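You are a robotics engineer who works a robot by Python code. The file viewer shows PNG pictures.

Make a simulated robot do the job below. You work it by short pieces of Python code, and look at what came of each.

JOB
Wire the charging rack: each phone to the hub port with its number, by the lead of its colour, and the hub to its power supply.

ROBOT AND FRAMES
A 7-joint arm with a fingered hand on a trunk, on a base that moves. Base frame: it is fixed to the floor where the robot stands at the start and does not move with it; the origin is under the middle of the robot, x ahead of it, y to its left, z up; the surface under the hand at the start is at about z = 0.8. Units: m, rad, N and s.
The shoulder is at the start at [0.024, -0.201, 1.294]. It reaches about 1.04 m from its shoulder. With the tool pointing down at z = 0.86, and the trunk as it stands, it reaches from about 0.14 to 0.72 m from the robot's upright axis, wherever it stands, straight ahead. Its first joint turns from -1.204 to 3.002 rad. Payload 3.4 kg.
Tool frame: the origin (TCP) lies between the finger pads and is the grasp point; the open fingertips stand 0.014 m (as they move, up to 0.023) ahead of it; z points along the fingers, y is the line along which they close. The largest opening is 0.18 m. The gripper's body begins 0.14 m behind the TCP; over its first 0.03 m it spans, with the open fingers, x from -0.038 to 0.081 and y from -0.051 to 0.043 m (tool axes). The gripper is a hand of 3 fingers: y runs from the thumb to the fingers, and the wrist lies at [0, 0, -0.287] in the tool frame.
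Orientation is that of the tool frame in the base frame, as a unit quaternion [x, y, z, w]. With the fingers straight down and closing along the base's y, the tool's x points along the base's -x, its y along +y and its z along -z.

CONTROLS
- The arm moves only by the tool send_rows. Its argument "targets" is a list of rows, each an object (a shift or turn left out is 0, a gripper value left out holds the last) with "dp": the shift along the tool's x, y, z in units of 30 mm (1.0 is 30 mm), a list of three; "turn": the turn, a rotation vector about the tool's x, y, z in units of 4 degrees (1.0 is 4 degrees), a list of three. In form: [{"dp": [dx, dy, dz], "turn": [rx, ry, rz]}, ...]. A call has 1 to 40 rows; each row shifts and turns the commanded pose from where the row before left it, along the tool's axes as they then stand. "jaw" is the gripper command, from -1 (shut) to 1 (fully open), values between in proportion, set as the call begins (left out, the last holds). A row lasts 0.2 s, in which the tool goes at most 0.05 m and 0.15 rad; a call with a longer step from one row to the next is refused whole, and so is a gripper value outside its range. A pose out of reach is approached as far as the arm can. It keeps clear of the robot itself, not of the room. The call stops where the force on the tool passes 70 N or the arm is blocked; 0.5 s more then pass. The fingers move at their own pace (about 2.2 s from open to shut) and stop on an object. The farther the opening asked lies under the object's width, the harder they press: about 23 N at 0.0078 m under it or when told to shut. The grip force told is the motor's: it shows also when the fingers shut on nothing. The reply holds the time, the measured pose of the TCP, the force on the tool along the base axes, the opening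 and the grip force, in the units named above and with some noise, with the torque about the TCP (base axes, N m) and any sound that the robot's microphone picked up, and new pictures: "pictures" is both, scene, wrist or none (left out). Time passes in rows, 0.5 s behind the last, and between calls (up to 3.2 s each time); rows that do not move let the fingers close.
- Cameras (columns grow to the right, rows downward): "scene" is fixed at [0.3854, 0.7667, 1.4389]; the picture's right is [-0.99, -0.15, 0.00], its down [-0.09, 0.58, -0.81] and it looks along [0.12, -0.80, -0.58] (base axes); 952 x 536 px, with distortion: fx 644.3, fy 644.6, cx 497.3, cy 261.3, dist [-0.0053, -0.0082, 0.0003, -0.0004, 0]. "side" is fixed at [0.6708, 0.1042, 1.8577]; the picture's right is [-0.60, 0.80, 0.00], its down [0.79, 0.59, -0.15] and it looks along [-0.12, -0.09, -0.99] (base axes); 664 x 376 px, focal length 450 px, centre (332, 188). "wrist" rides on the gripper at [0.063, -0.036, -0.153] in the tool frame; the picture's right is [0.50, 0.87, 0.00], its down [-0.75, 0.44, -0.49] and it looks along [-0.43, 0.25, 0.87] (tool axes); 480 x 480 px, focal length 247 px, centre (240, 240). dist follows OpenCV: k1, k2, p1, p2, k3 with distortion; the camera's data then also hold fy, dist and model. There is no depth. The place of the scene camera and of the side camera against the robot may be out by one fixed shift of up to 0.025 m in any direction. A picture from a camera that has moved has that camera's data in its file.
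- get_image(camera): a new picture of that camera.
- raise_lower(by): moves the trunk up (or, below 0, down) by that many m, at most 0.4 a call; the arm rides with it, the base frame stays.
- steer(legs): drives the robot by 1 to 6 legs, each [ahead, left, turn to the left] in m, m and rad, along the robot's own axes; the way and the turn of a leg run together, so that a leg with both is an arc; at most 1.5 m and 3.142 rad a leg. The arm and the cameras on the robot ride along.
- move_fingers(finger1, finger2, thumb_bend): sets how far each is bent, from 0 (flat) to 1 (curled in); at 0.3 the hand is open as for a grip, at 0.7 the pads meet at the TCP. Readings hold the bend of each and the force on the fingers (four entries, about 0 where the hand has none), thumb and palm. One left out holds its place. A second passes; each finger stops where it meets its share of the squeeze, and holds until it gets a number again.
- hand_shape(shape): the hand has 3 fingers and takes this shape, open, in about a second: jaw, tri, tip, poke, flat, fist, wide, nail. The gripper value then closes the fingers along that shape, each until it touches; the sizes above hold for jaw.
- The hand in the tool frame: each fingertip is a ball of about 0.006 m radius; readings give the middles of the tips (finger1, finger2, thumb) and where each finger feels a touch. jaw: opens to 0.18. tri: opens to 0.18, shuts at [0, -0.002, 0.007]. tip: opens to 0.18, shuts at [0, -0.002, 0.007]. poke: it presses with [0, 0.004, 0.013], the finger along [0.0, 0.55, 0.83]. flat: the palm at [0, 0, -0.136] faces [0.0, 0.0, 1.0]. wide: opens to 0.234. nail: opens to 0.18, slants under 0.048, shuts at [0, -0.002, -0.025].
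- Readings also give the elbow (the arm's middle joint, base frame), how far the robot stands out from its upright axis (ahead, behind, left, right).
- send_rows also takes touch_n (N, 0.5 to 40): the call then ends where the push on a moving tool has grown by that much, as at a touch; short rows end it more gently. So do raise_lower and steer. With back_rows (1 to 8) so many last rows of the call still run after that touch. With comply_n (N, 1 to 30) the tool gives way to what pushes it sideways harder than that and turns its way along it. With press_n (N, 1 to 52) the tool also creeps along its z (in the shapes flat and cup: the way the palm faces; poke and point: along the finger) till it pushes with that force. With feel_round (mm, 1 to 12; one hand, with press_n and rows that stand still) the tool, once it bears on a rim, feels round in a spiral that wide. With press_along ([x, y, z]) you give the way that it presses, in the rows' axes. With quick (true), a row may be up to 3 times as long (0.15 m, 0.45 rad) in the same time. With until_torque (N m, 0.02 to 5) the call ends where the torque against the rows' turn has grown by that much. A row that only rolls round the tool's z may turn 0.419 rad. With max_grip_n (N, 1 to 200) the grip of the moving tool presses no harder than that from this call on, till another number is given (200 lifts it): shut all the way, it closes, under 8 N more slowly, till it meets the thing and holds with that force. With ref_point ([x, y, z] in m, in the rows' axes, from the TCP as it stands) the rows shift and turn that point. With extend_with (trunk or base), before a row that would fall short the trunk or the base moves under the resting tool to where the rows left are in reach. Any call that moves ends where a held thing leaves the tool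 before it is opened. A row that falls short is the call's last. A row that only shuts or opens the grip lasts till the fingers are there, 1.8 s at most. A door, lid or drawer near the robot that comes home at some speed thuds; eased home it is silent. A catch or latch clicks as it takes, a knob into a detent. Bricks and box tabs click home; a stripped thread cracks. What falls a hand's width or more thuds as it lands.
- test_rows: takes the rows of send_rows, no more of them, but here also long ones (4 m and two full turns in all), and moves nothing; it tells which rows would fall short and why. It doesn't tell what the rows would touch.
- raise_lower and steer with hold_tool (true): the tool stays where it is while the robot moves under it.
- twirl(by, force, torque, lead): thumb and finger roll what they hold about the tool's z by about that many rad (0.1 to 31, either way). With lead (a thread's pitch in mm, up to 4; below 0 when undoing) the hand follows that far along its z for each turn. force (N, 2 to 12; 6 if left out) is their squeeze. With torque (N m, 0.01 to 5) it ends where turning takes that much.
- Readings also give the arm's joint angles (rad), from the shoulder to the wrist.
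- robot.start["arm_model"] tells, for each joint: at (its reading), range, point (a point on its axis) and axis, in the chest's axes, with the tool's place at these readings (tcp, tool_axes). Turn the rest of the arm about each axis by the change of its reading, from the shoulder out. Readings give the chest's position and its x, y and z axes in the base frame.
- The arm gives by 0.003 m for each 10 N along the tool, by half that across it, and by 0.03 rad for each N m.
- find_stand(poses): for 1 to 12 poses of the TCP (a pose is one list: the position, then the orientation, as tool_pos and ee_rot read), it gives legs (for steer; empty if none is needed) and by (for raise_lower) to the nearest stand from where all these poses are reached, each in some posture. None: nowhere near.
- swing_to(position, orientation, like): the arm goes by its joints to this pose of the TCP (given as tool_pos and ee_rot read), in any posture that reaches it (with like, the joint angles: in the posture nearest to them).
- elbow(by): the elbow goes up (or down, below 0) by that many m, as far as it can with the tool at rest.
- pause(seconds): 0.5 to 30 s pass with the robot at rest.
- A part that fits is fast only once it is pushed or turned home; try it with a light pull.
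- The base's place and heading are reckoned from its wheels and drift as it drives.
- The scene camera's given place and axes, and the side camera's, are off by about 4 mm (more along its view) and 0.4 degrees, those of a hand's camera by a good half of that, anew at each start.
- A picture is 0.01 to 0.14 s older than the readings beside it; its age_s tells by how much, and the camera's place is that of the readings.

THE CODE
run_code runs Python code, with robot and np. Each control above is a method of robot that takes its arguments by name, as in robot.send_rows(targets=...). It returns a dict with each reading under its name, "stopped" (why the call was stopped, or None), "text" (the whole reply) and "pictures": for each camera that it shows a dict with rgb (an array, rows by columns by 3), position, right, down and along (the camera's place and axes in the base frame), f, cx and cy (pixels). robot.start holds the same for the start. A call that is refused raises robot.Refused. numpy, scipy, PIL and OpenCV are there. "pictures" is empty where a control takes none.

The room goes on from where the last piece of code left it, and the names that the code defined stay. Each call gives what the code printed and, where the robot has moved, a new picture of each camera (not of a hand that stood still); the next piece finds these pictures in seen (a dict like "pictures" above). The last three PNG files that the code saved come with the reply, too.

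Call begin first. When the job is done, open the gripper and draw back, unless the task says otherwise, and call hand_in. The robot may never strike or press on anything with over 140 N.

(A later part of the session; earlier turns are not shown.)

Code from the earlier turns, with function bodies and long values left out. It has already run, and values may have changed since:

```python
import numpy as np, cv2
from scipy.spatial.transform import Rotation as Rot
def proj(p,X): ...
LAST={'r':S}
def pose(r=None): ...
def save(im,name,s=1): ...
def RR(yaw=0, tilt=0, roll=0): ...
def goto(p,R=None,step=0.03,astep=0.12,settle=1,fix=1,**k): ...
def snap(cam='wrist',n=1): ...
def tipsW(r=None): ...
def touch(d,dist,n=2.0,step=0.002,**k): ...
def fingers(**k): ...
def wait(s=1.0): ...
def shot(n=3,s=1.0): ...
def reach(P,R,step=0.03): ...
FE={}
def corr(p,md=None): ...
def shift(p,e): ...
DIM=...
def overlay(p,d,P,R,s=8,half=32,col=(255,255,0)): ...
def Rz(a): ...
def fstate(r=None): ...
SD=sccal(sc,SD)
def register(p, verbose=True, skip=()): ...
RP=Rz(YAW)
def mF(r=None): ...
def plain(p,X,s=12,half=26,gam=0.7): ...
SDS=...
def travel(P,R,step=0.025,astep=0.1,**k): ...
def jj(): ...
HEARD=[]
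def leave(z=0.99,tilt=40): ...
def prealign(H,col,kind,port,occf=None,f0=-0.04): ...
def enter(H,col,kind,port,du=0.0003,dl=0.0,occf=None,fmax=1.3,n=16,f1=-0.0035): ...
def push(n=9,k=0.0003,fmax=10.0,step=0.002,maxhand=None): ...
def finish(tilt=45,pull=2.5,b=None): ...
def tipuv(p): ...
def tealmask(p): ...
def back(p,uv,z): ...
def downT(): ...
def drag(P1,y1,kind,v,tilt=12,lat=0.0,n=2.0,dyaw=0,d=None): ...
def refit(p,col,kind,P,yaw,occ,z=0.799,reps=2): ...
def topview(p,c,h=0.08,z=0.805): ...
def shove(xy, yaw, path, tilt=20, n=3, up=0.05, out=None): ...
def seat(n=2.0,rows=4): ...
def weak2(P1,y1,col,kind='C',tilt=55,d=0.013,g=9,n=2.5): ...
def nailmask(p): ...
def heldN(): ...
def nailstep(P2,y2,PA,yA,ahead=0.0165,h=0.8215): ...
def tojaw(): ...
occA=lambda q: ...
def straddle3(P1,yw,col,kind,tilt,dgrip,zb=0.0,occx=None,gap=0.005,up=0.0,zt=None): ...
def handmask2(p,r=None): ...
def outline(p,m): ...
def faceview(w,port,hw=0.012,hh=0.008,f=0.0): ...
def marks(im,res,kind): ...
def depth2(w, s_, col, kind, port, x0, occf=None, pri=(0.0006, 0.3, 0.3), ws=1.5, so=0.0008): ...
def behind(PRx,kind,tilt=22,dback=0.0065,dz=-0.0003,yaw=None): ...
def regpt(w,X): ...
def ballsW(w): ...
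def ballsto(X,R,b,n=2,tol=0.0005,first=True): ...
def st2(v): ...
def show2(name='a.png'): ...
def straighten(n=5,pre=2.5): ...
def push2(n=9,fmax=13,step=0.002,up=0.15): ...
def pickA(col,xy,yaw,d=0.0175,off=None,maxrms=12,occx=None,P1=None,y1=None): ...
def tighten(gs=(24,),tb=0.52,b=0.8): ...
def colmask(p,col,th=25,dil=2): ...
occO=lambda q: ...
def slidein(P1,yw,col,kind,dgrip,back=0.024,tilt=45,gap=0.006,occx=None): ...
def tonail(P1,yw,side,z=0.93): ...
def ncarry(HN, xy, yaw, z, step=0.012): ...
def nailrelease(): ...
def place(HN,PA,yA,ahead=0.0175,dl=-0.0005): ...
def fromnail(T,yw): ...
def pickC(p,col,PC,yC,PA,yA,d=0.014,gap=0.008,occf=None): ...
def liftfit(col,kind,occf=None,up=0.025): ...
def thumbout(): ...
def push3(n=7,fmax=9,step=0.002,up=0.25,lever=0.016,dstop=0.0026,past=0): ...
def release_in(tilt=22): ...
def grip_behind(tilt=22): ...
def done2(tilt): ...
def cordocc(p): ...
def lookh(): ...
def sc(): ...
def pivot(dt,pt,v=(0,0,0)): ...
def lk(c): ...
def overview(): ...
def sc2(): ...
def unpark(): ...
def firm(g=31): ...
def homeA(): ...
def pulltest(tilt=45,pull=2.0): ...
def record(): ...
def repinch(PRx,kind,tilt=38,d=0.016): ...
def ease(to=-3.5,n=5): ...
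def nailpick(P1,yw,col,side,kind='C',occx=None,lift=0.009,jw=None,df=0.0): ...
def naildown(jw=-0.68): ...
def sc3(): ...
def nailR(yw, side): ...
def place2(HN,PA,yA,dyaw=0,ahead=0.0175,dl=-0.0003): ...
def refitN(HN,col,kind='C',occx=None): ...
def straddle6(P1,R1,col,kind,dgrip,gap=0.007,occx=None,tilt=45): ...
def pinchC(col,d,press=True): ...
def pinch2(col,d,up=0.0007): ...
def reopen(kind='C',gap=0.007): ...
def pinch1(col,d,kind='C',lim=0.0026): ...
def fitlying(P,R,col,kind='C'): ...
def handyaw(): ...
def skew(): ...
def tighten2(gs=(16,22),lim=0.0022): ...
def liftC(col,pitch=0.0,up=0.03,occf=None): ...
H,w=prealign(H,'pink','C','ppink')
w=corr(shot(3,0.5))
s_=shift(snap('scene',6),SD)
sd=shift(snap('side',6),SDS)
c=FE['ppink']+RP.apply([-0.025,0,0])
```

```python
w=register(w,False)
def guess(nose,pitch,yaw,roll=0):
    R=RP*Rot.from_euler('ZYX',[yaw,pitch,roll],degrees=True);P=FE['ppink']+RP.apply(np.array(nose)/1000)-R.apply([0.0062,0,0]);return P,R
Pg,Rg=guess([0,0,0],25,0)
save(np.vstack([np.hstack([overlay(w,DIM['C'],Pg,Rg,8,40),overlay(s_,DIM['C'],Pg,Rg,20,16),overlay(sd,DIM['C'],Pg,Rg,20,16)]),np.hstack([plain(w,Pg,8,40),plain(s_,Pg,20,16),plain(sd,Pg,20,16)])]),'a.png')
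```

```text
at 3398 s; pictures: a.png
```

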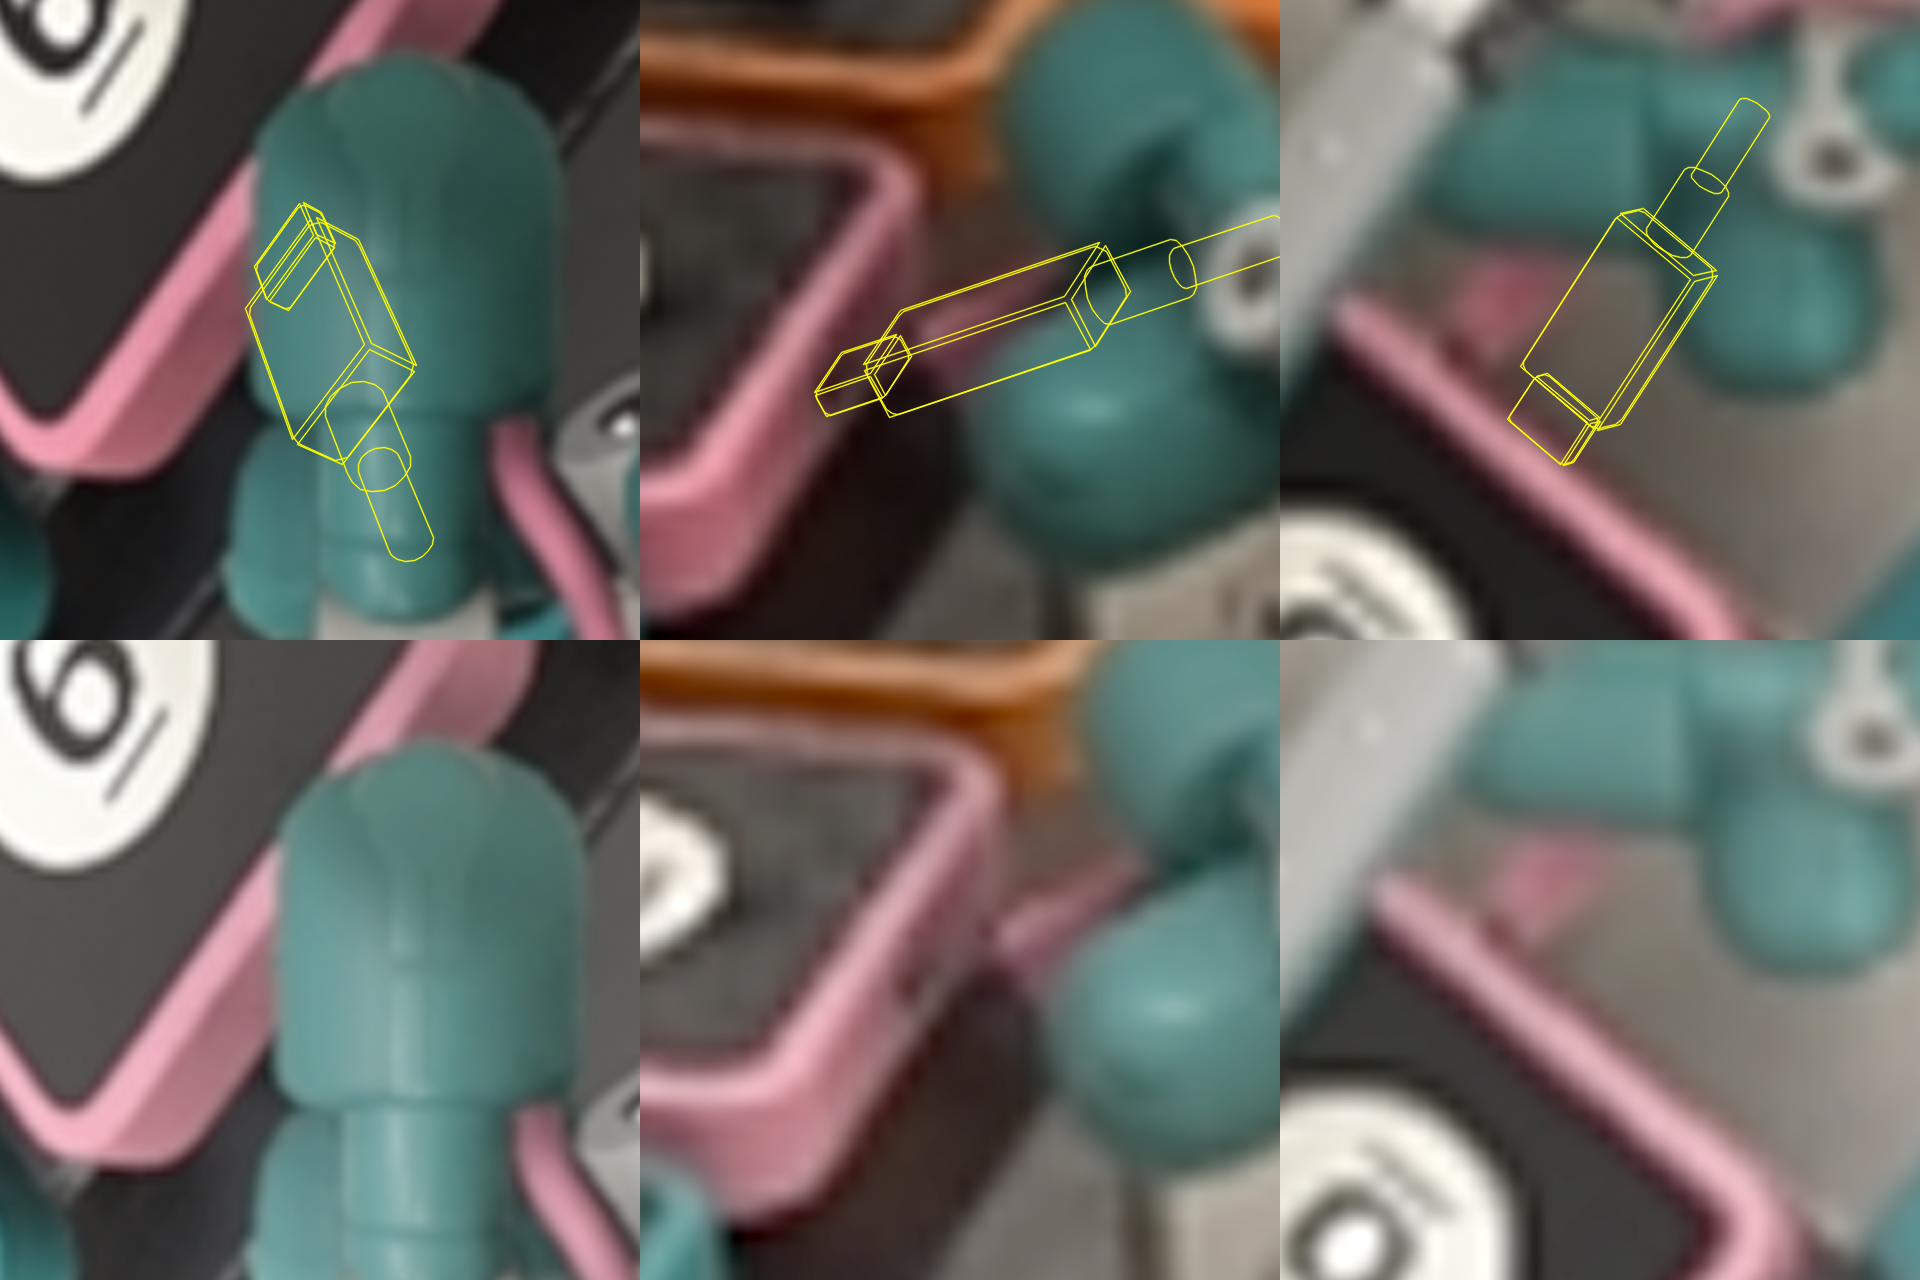

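```python
P,R=pose();goto(P+RP.apply([-0.03,0,0.004]),R,fix=0,step=0.003);P,R=pose()
goto(np.array([0.56,-0.16,0.91]),R,fix=0,step=0.006)
w=corr(shot(2,0.5));s_=shift(snap('scene',4),SD);P,R=pose()
save(np.hstack([plain(s_,P,16,20),plain(s_,np.array([0.55,-0.08,0.84]),4,80)]),'a.png');fstate()
```

```text
tips [[-15.2, -1.8, -6.5], [23.7, -12.6, -13.8], [0.3, -137.9, -15.2]] f 0.1 0.0 0.0 g 0.2 w 0.1225 F [-0.1, 0.09, 0.03] z 0.9083
at 3405 s; pictures: scene, wrist, side, a.png
```

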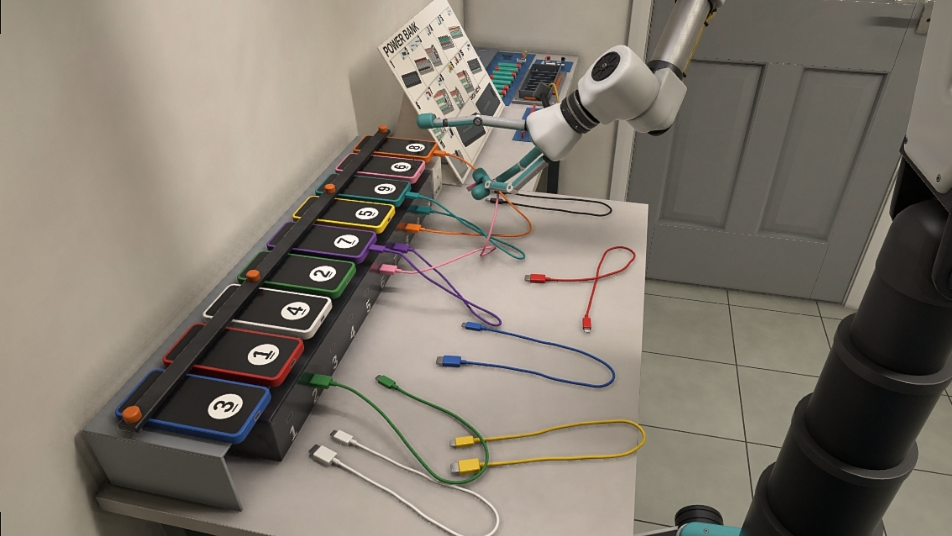

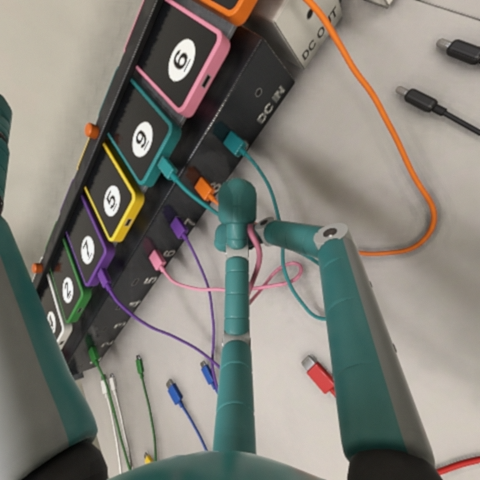

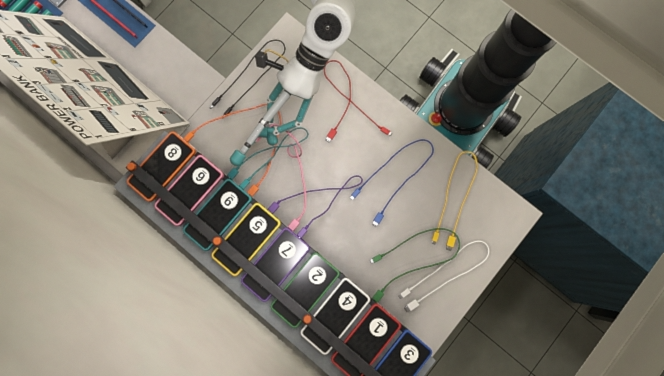

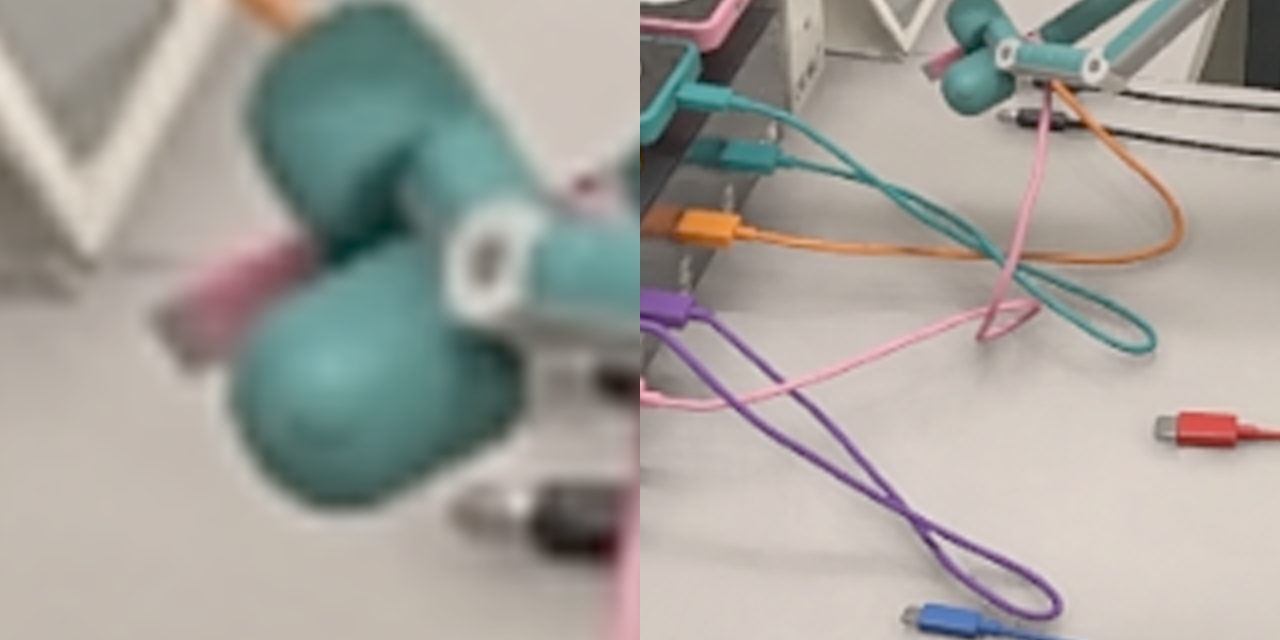

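```python
P,R=pose()
for X in [(0.47,-0.06,0.885),(0.37,-0.015,0.86),(0.34,-0.06,0.85),(0.36,-0.09,0.845),(0.42,-0.10,0.84)]:
    print(X,reach(np.array(X),R,0.02))
travel(np.array([0.47,-0.06,0.885]),R,step=0.008);jj()
s_=shift(snap('scene',4),SD);P,R=pose()
save(np.hstack([plain(s_,P,16,20),plain(s_,np.array([0.5,-0.05,0.84]),4,80)]),'a.png');fstate()
```

```text
(0.47, -0.06, 0.885) (True, 'every row is in reach')
(0.37, -0.015, 0.86) (True, 'every row is in reach')
(0.34, -0.06, 0.85) (True, 'every row is in reach')
(0.36, -0.09, 0.845) (True, 'every row is in reach')
(0.42, -0.1, 0.84) (True, 'every row is in reach')
q [0.99, 1.04, -2.18, 2.26, -0.34, -1.31, -1.22] elbow [0.22, -0.36, 1.24]
tips [[-15.2, -1.8, -6.5], [23.7, -12.6, -13.8], [0.3, -137.9, -15.2]] f 0.0 0.0 0.0 g 0.0 w 0.1225 F [-0.3, -0.4, 0.4] z 0.8824
at 3409 s; pictures: scene, wrist, side, a.png
```

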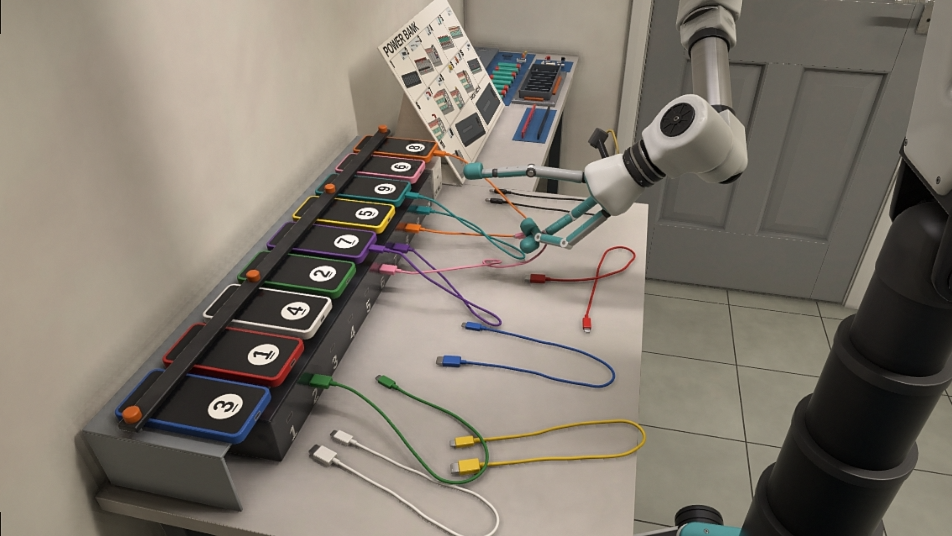

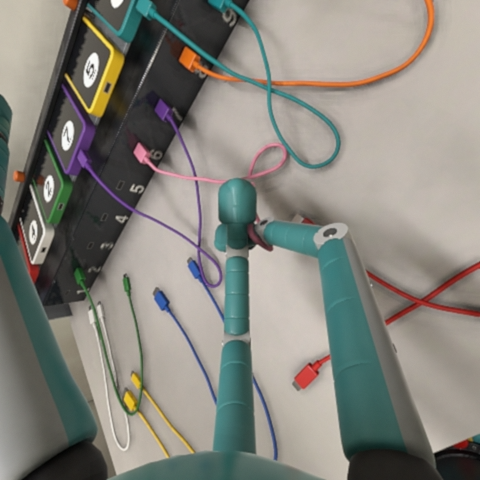

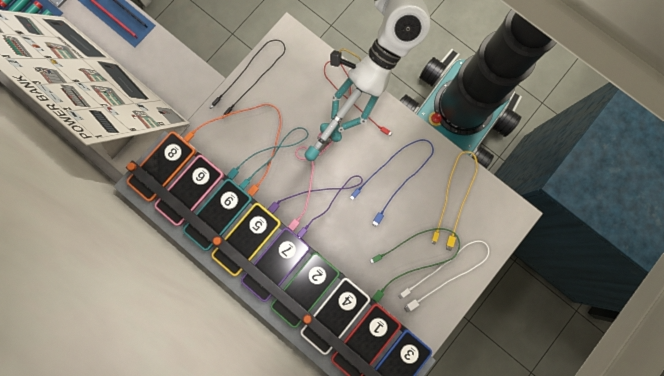

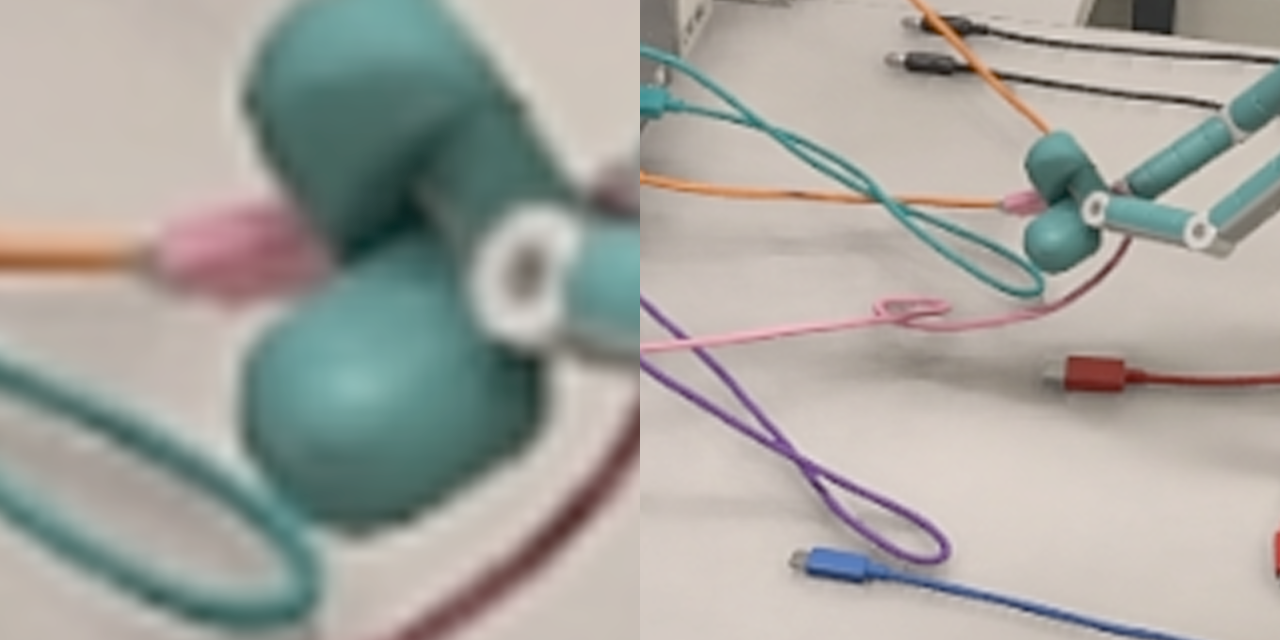

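```python
P,R=pose();F0=mF(wait(1.0));ims=[]
for X in [(0.445,-0.05,0.865),(0.42,-0.045,0.86),(0.40,-0.04,0.86)]:
    travel(np.array(X),R,step=0.005);F=mF(wait(0.8))-F0;print(X,F.round(2),LAST['r']['finger forces'][:2])
    s_=shift(snap('scene',4),SD);ims.append(plain(s_,np.array([0.49,-0.05,0.83]),4,80))
    if np.linalg.norm(F[:2])>0.9: break
save(np.hstack(ims),'a.png')
```

```text
(0.445, -0.05, 0.865) [-0.2  -0.21 -0.09] [0.0, 0.0]
(0.42, -0.045, 0.86) [-0.21 -0.17 -0.06] [0.0, 0.0]
(0.4, -0.04, 0.86) [ 0.02  0.21 -0.16] [0.0, 0.0]
at 3417 s; pictures: scene, wrist, side, a.png
```

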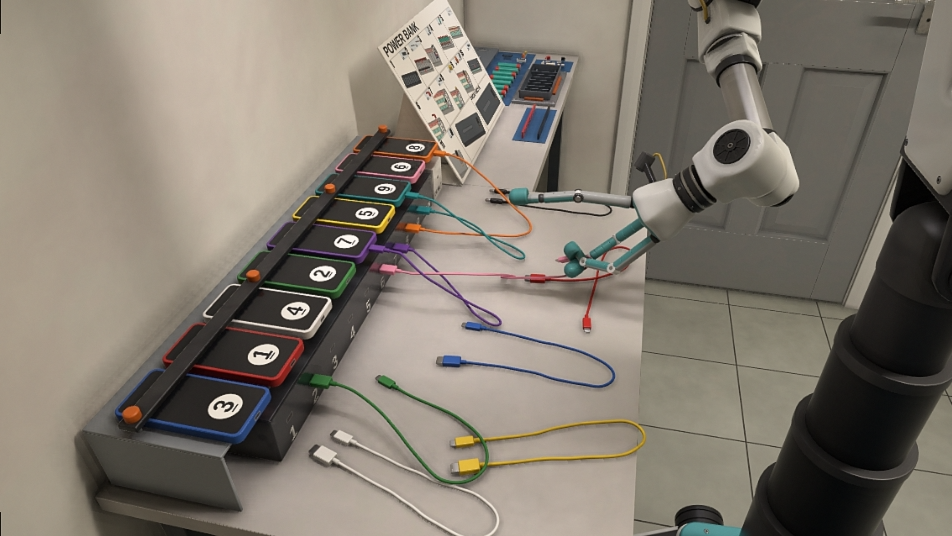

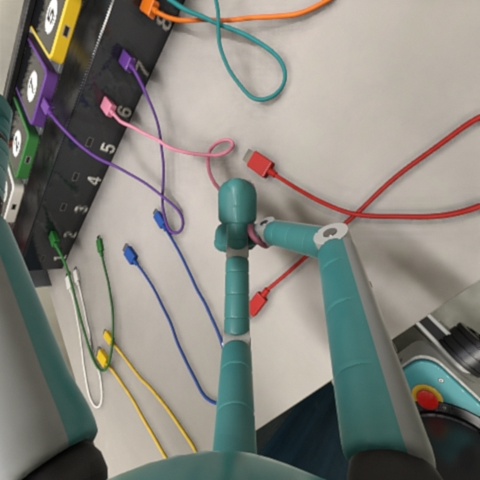

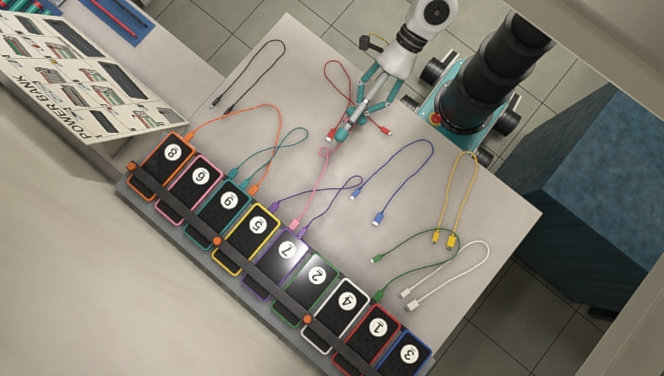

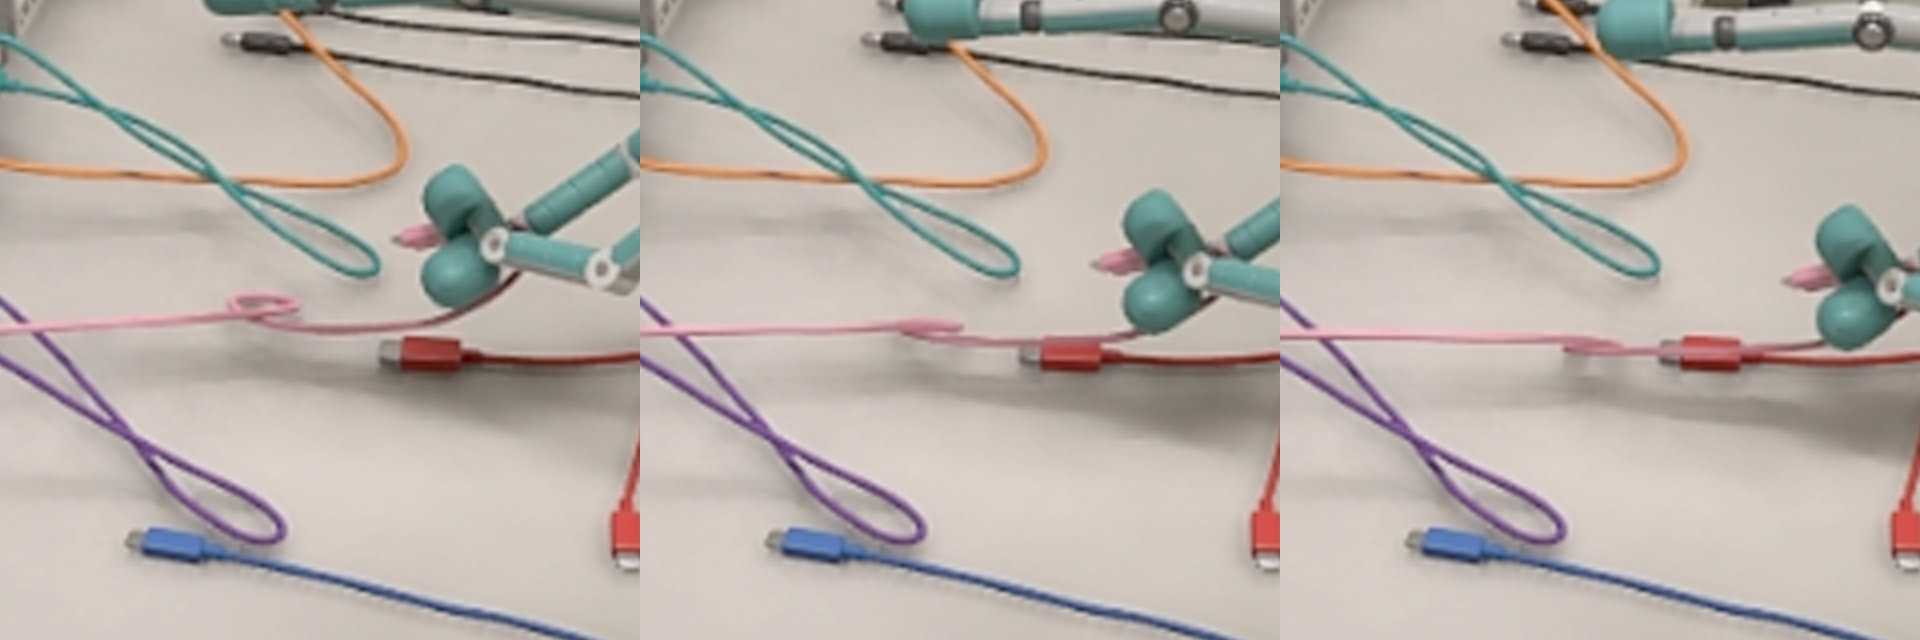

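```python
ims=[]
for X in [(0.385,-0.035,0.86),(0.37,-0.03,0.86),(0.355,-0.03,0.86)]:
    travel(np.array(X),R,step=0.004);F=mF(wait(0.8))-F0;print(X,F.round(2),LAST['r']['finger forces'][:2])
    s_=shift(snap('scene',4),SD);ims.append(plain(s_,np.array([0.45,-0.05,0.83]),4,80))
    if np.linalg.norm(F[:2])>0.8: break
save(np.hstack(ims),'a.png');jj()
```

```text
(0.385, -0.035, 0.86) [-0.18 -0.28 -0.12] [0.1, 0.0]
(0.37, -0.03, 0.86) [-0.09 -0.3  -0.37] [0.1, 0.0]
(0.355, -0.03, 0.86) [-0.09 -0.03 -0.09] [0.1, 0.0]
q [0.68, 0.99, -2.16, 2.3, -0.6, -1.52, -1.19] elbow [0.18, -0.35, 1.18]
at 3423 s; pictures: scene, wrist, side, a.png
```

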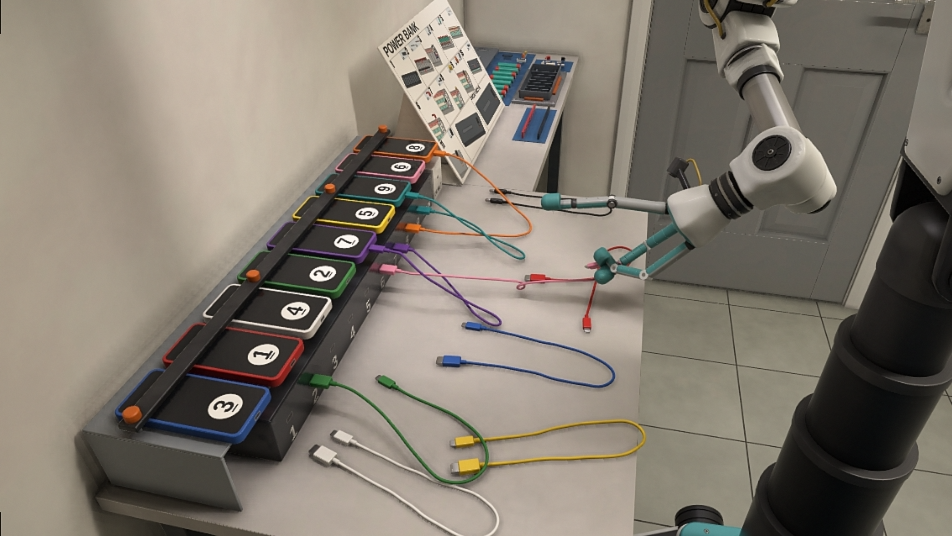

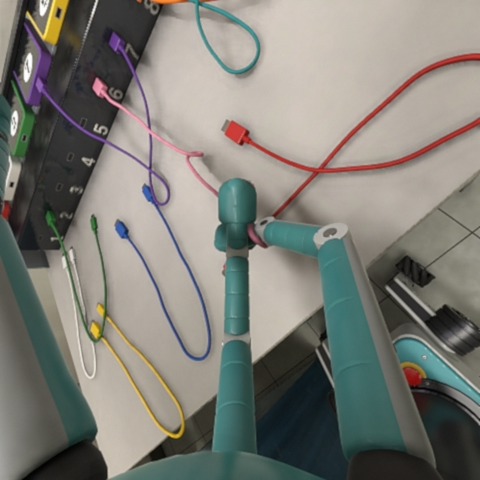

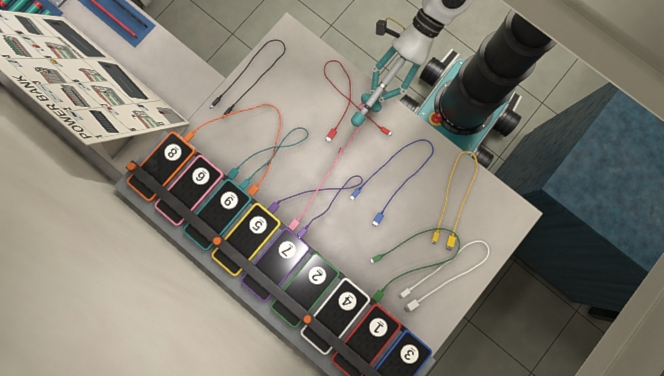

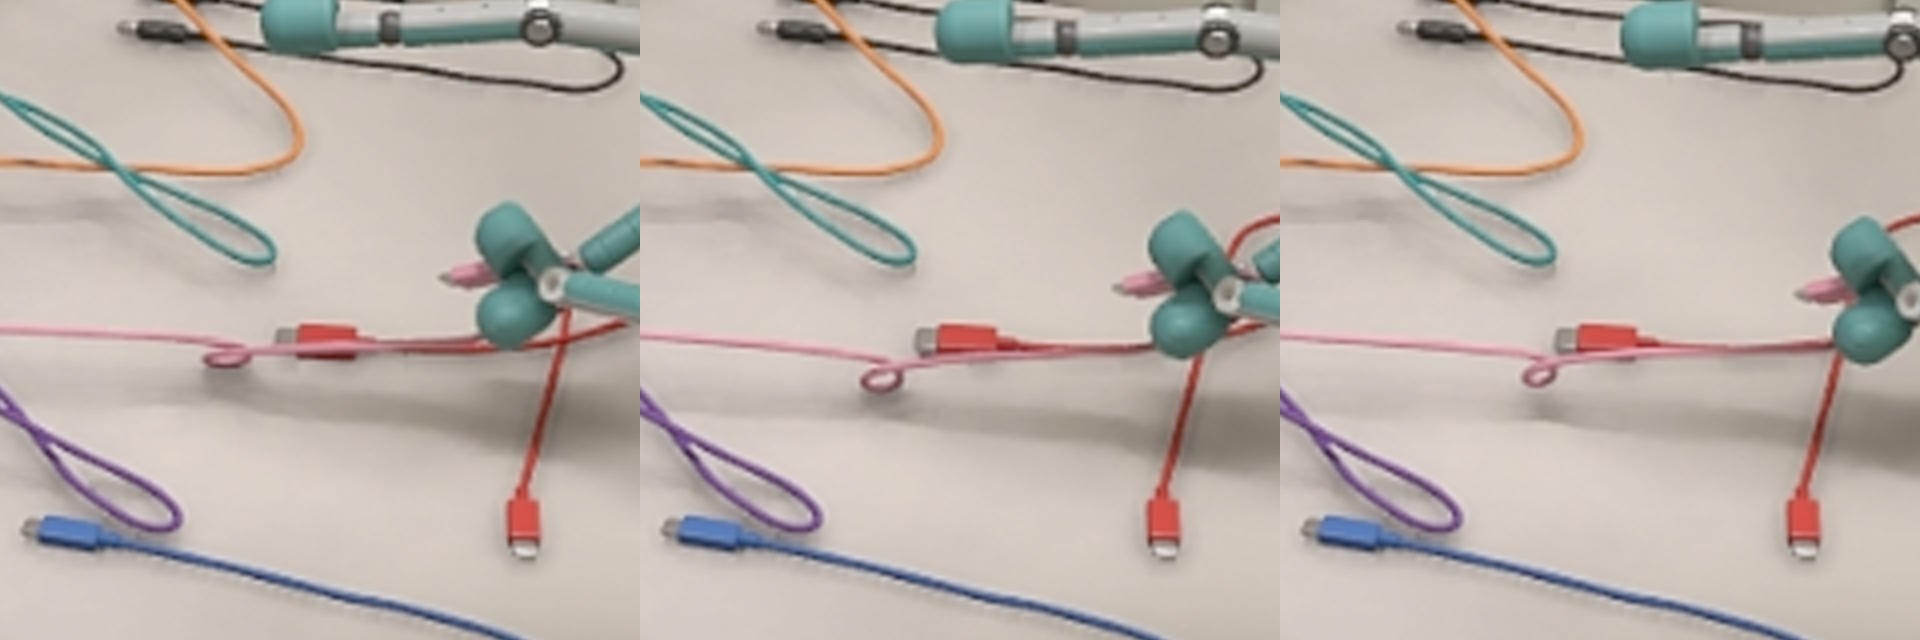

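```python
travel(np.array([0.42,-0.01,0.87]),RR(10,45,-90),step=0.006,astep=0.04)
fingers(thumb_bend=0.4);fingers(thumb_bend=0.45)
travel(np.array([0.49,0.06,0.87]),RR(28,45,-90),step=0.006,astep=0.04)
travel(np.array([0.555,0.14,0.855]),RR(38,45,-90),step=0.006,astep=0.04);fstate();jj()
s_=shift(snap('scene',4),SD);P,R=pose()
save(np.hstack([plain(s_,P,10,32),plain(s_,np.array([0.52,0.06,0.82]),4,80)]),'a.png')
```

```text
tips [[-15.3, -0.9, -5.8], [23.7, -12.6, -13.8], [-0.8, -63.1, 6.8]] f 0.0 0.0 0.0 g 0.1 w 0.0498 F [0.1, -0.6, 0.2] z 0.8531
q [1.12, 0.76, -2.09, 1.92, -0.15, -0.65, -1.6] elbow [0.31, -0.29, 1.23]
at 3436 s; pictures: scene, wrist, side, a.png
```

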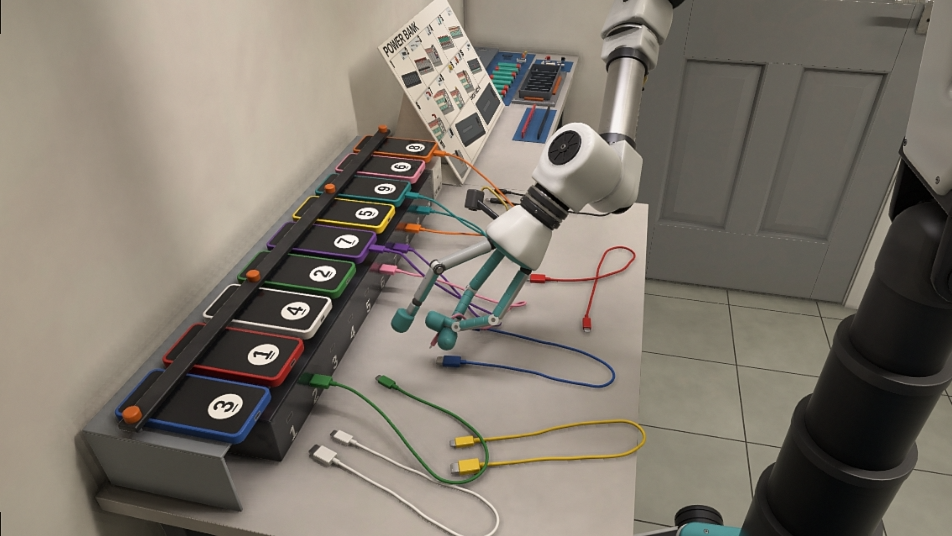

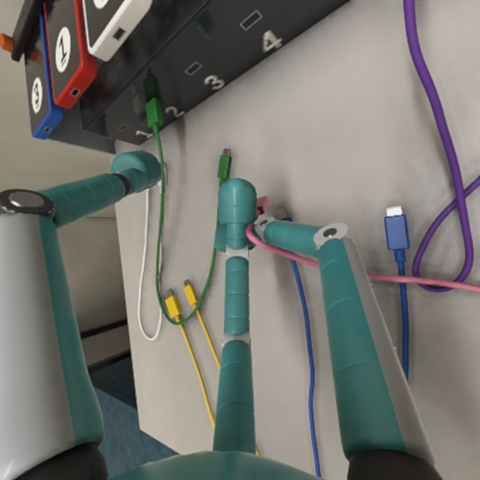

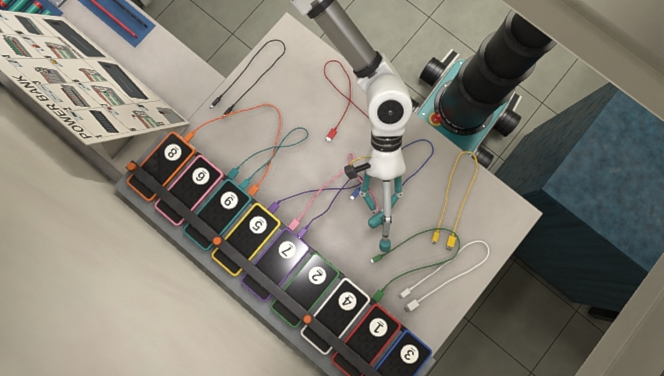

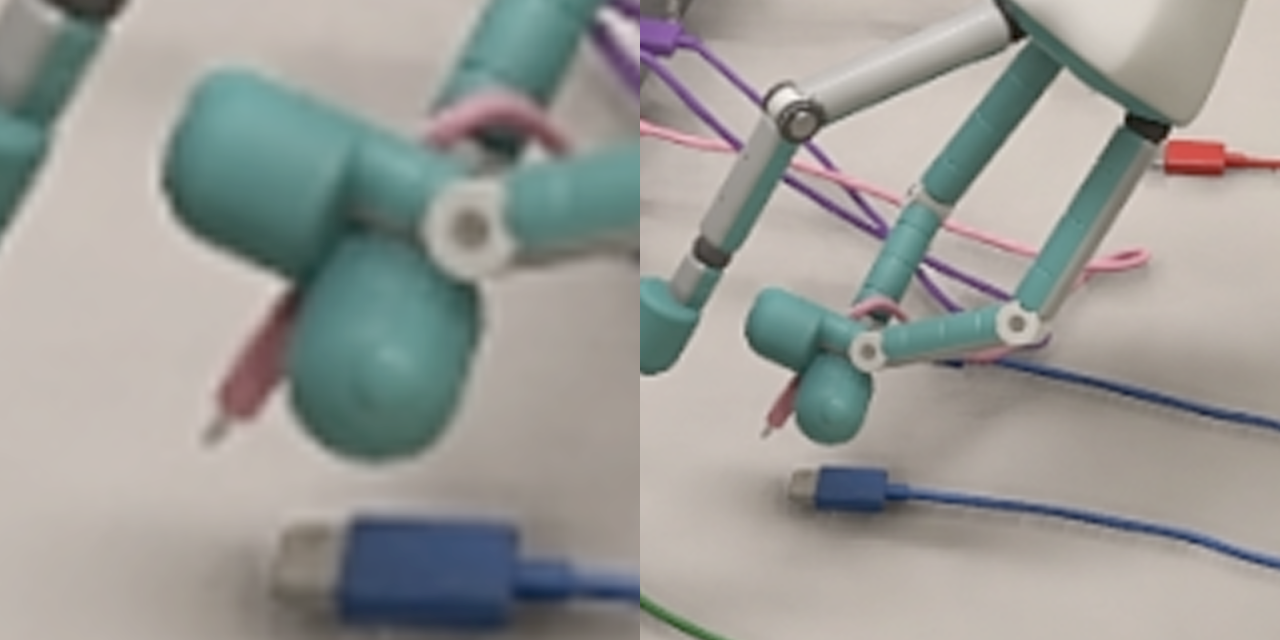

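```python
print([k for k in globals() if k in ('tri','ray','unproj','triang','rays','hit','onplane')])
w=corr(shot(2,0.5));P,R=pose();c=np.round(proj(s_,P))
from scipy.optimize import least_squares
uvs=[(w,np.array([264,201.])),(s_,c+np.array([210-320,440-320])/10)]
X=least_squares(lambda X:np.concatenate([proj(p,X)-uv for p,uv in uvs]),P).x;print(X.round(4),P.round(4),Rz(-np.radians(38)).apply(X-P).round(4))
save(np.hstack([plain(w,X,8,40),plain(s_,X,16,20)]),'a.png')
```

```text
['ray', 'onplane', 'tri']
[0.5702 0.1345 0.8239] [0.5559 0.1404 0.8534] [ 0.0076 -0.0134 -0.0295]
at 3437 s; pictures: scene, wrist, side, a.png
```

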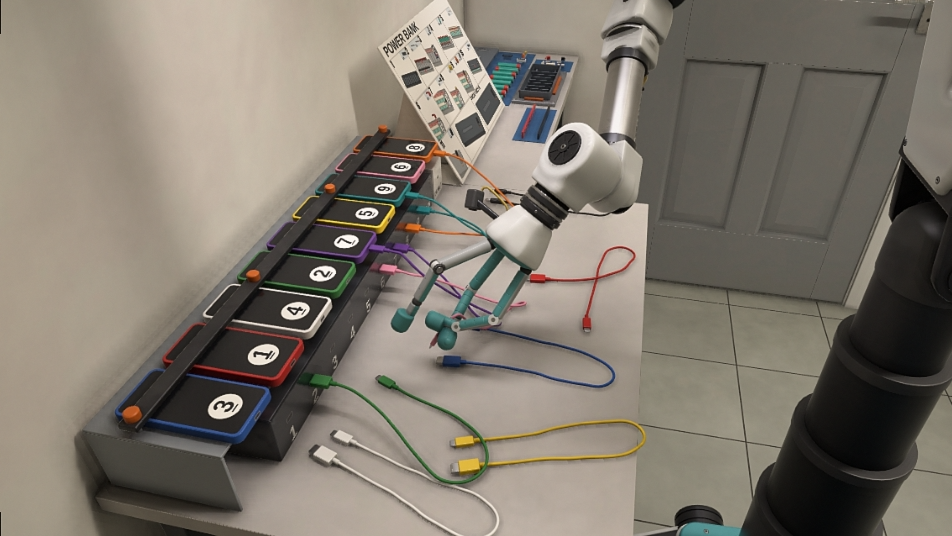

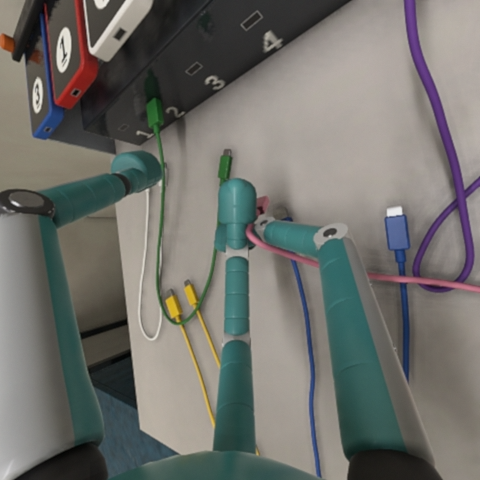

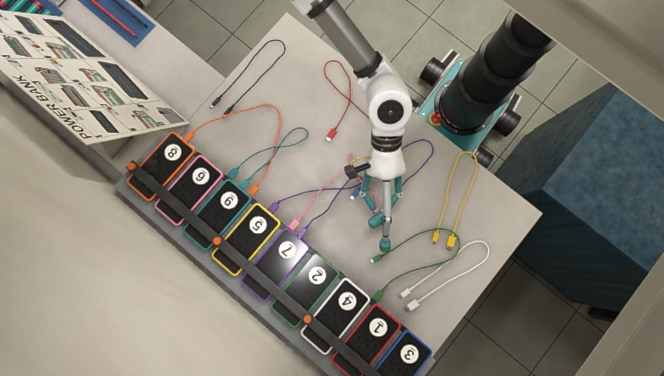

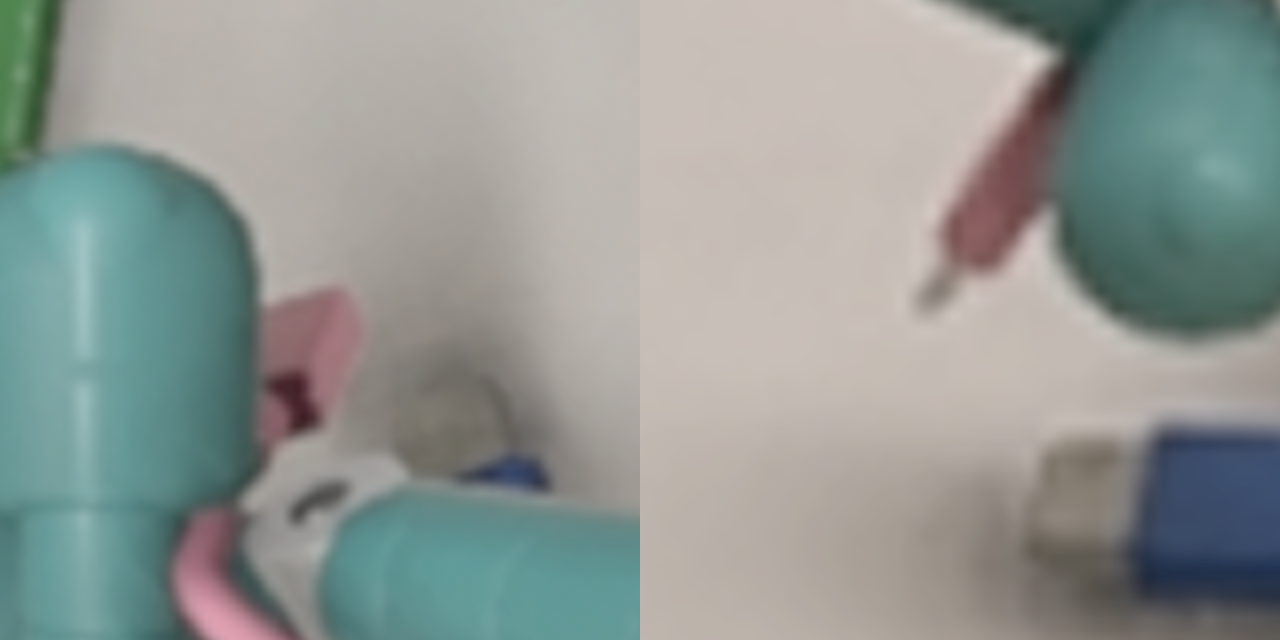

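```python
P,R=pose();goto(P+[0.019,0.026,0],R,fix=0,step=0.004)
r=touch([0,0,-1],0.023,n=1.2,step=0.002);print(r['stopped'],pose()[0].round(4))
v=Rz(np.radians(38)).apply([-0.006,0,-0.008]);r=touch(v,np.linalg.norm(v),n=1.2,step=0.002);print(r['stopped'],pose()[0].round(4))
ims=[plain(shift(snap('scene',4),SD),np.array([0.57,0.15,0.81]),12,27)]
fingers(finger2=0.72);fingers(finger2=0.62);fingers(finger1=0.74);fingers(finger1=0.70);ims.append(plain(shift(snap('scene',4),SD),np.array([0.57,0.15,0.81]),12,27))
fingers(finger1=0.66);fingers(finger1=0.62);fstate();ims.append(plain(shift(snap('scene',4),SD),np.array([0.57,0.15,0.81]),12,27))
save(np.hstack(ims),'a.png')
```

```text
None [0.5746 0.1664 0.831 ]
None [0.5706 0.1625 0.8224]
tips [[21.3, 11.9, 7.3], [-20.4, 12.3, 6.5], [-0.8, -63.1, 6.8]] f 0.0 0.1 0.1 g 0.2 w 0.063 F [-0.14, 0.13, 0.12] z 0.8226
at 3450 s; pictures: scene, wrist, side, a.png
```

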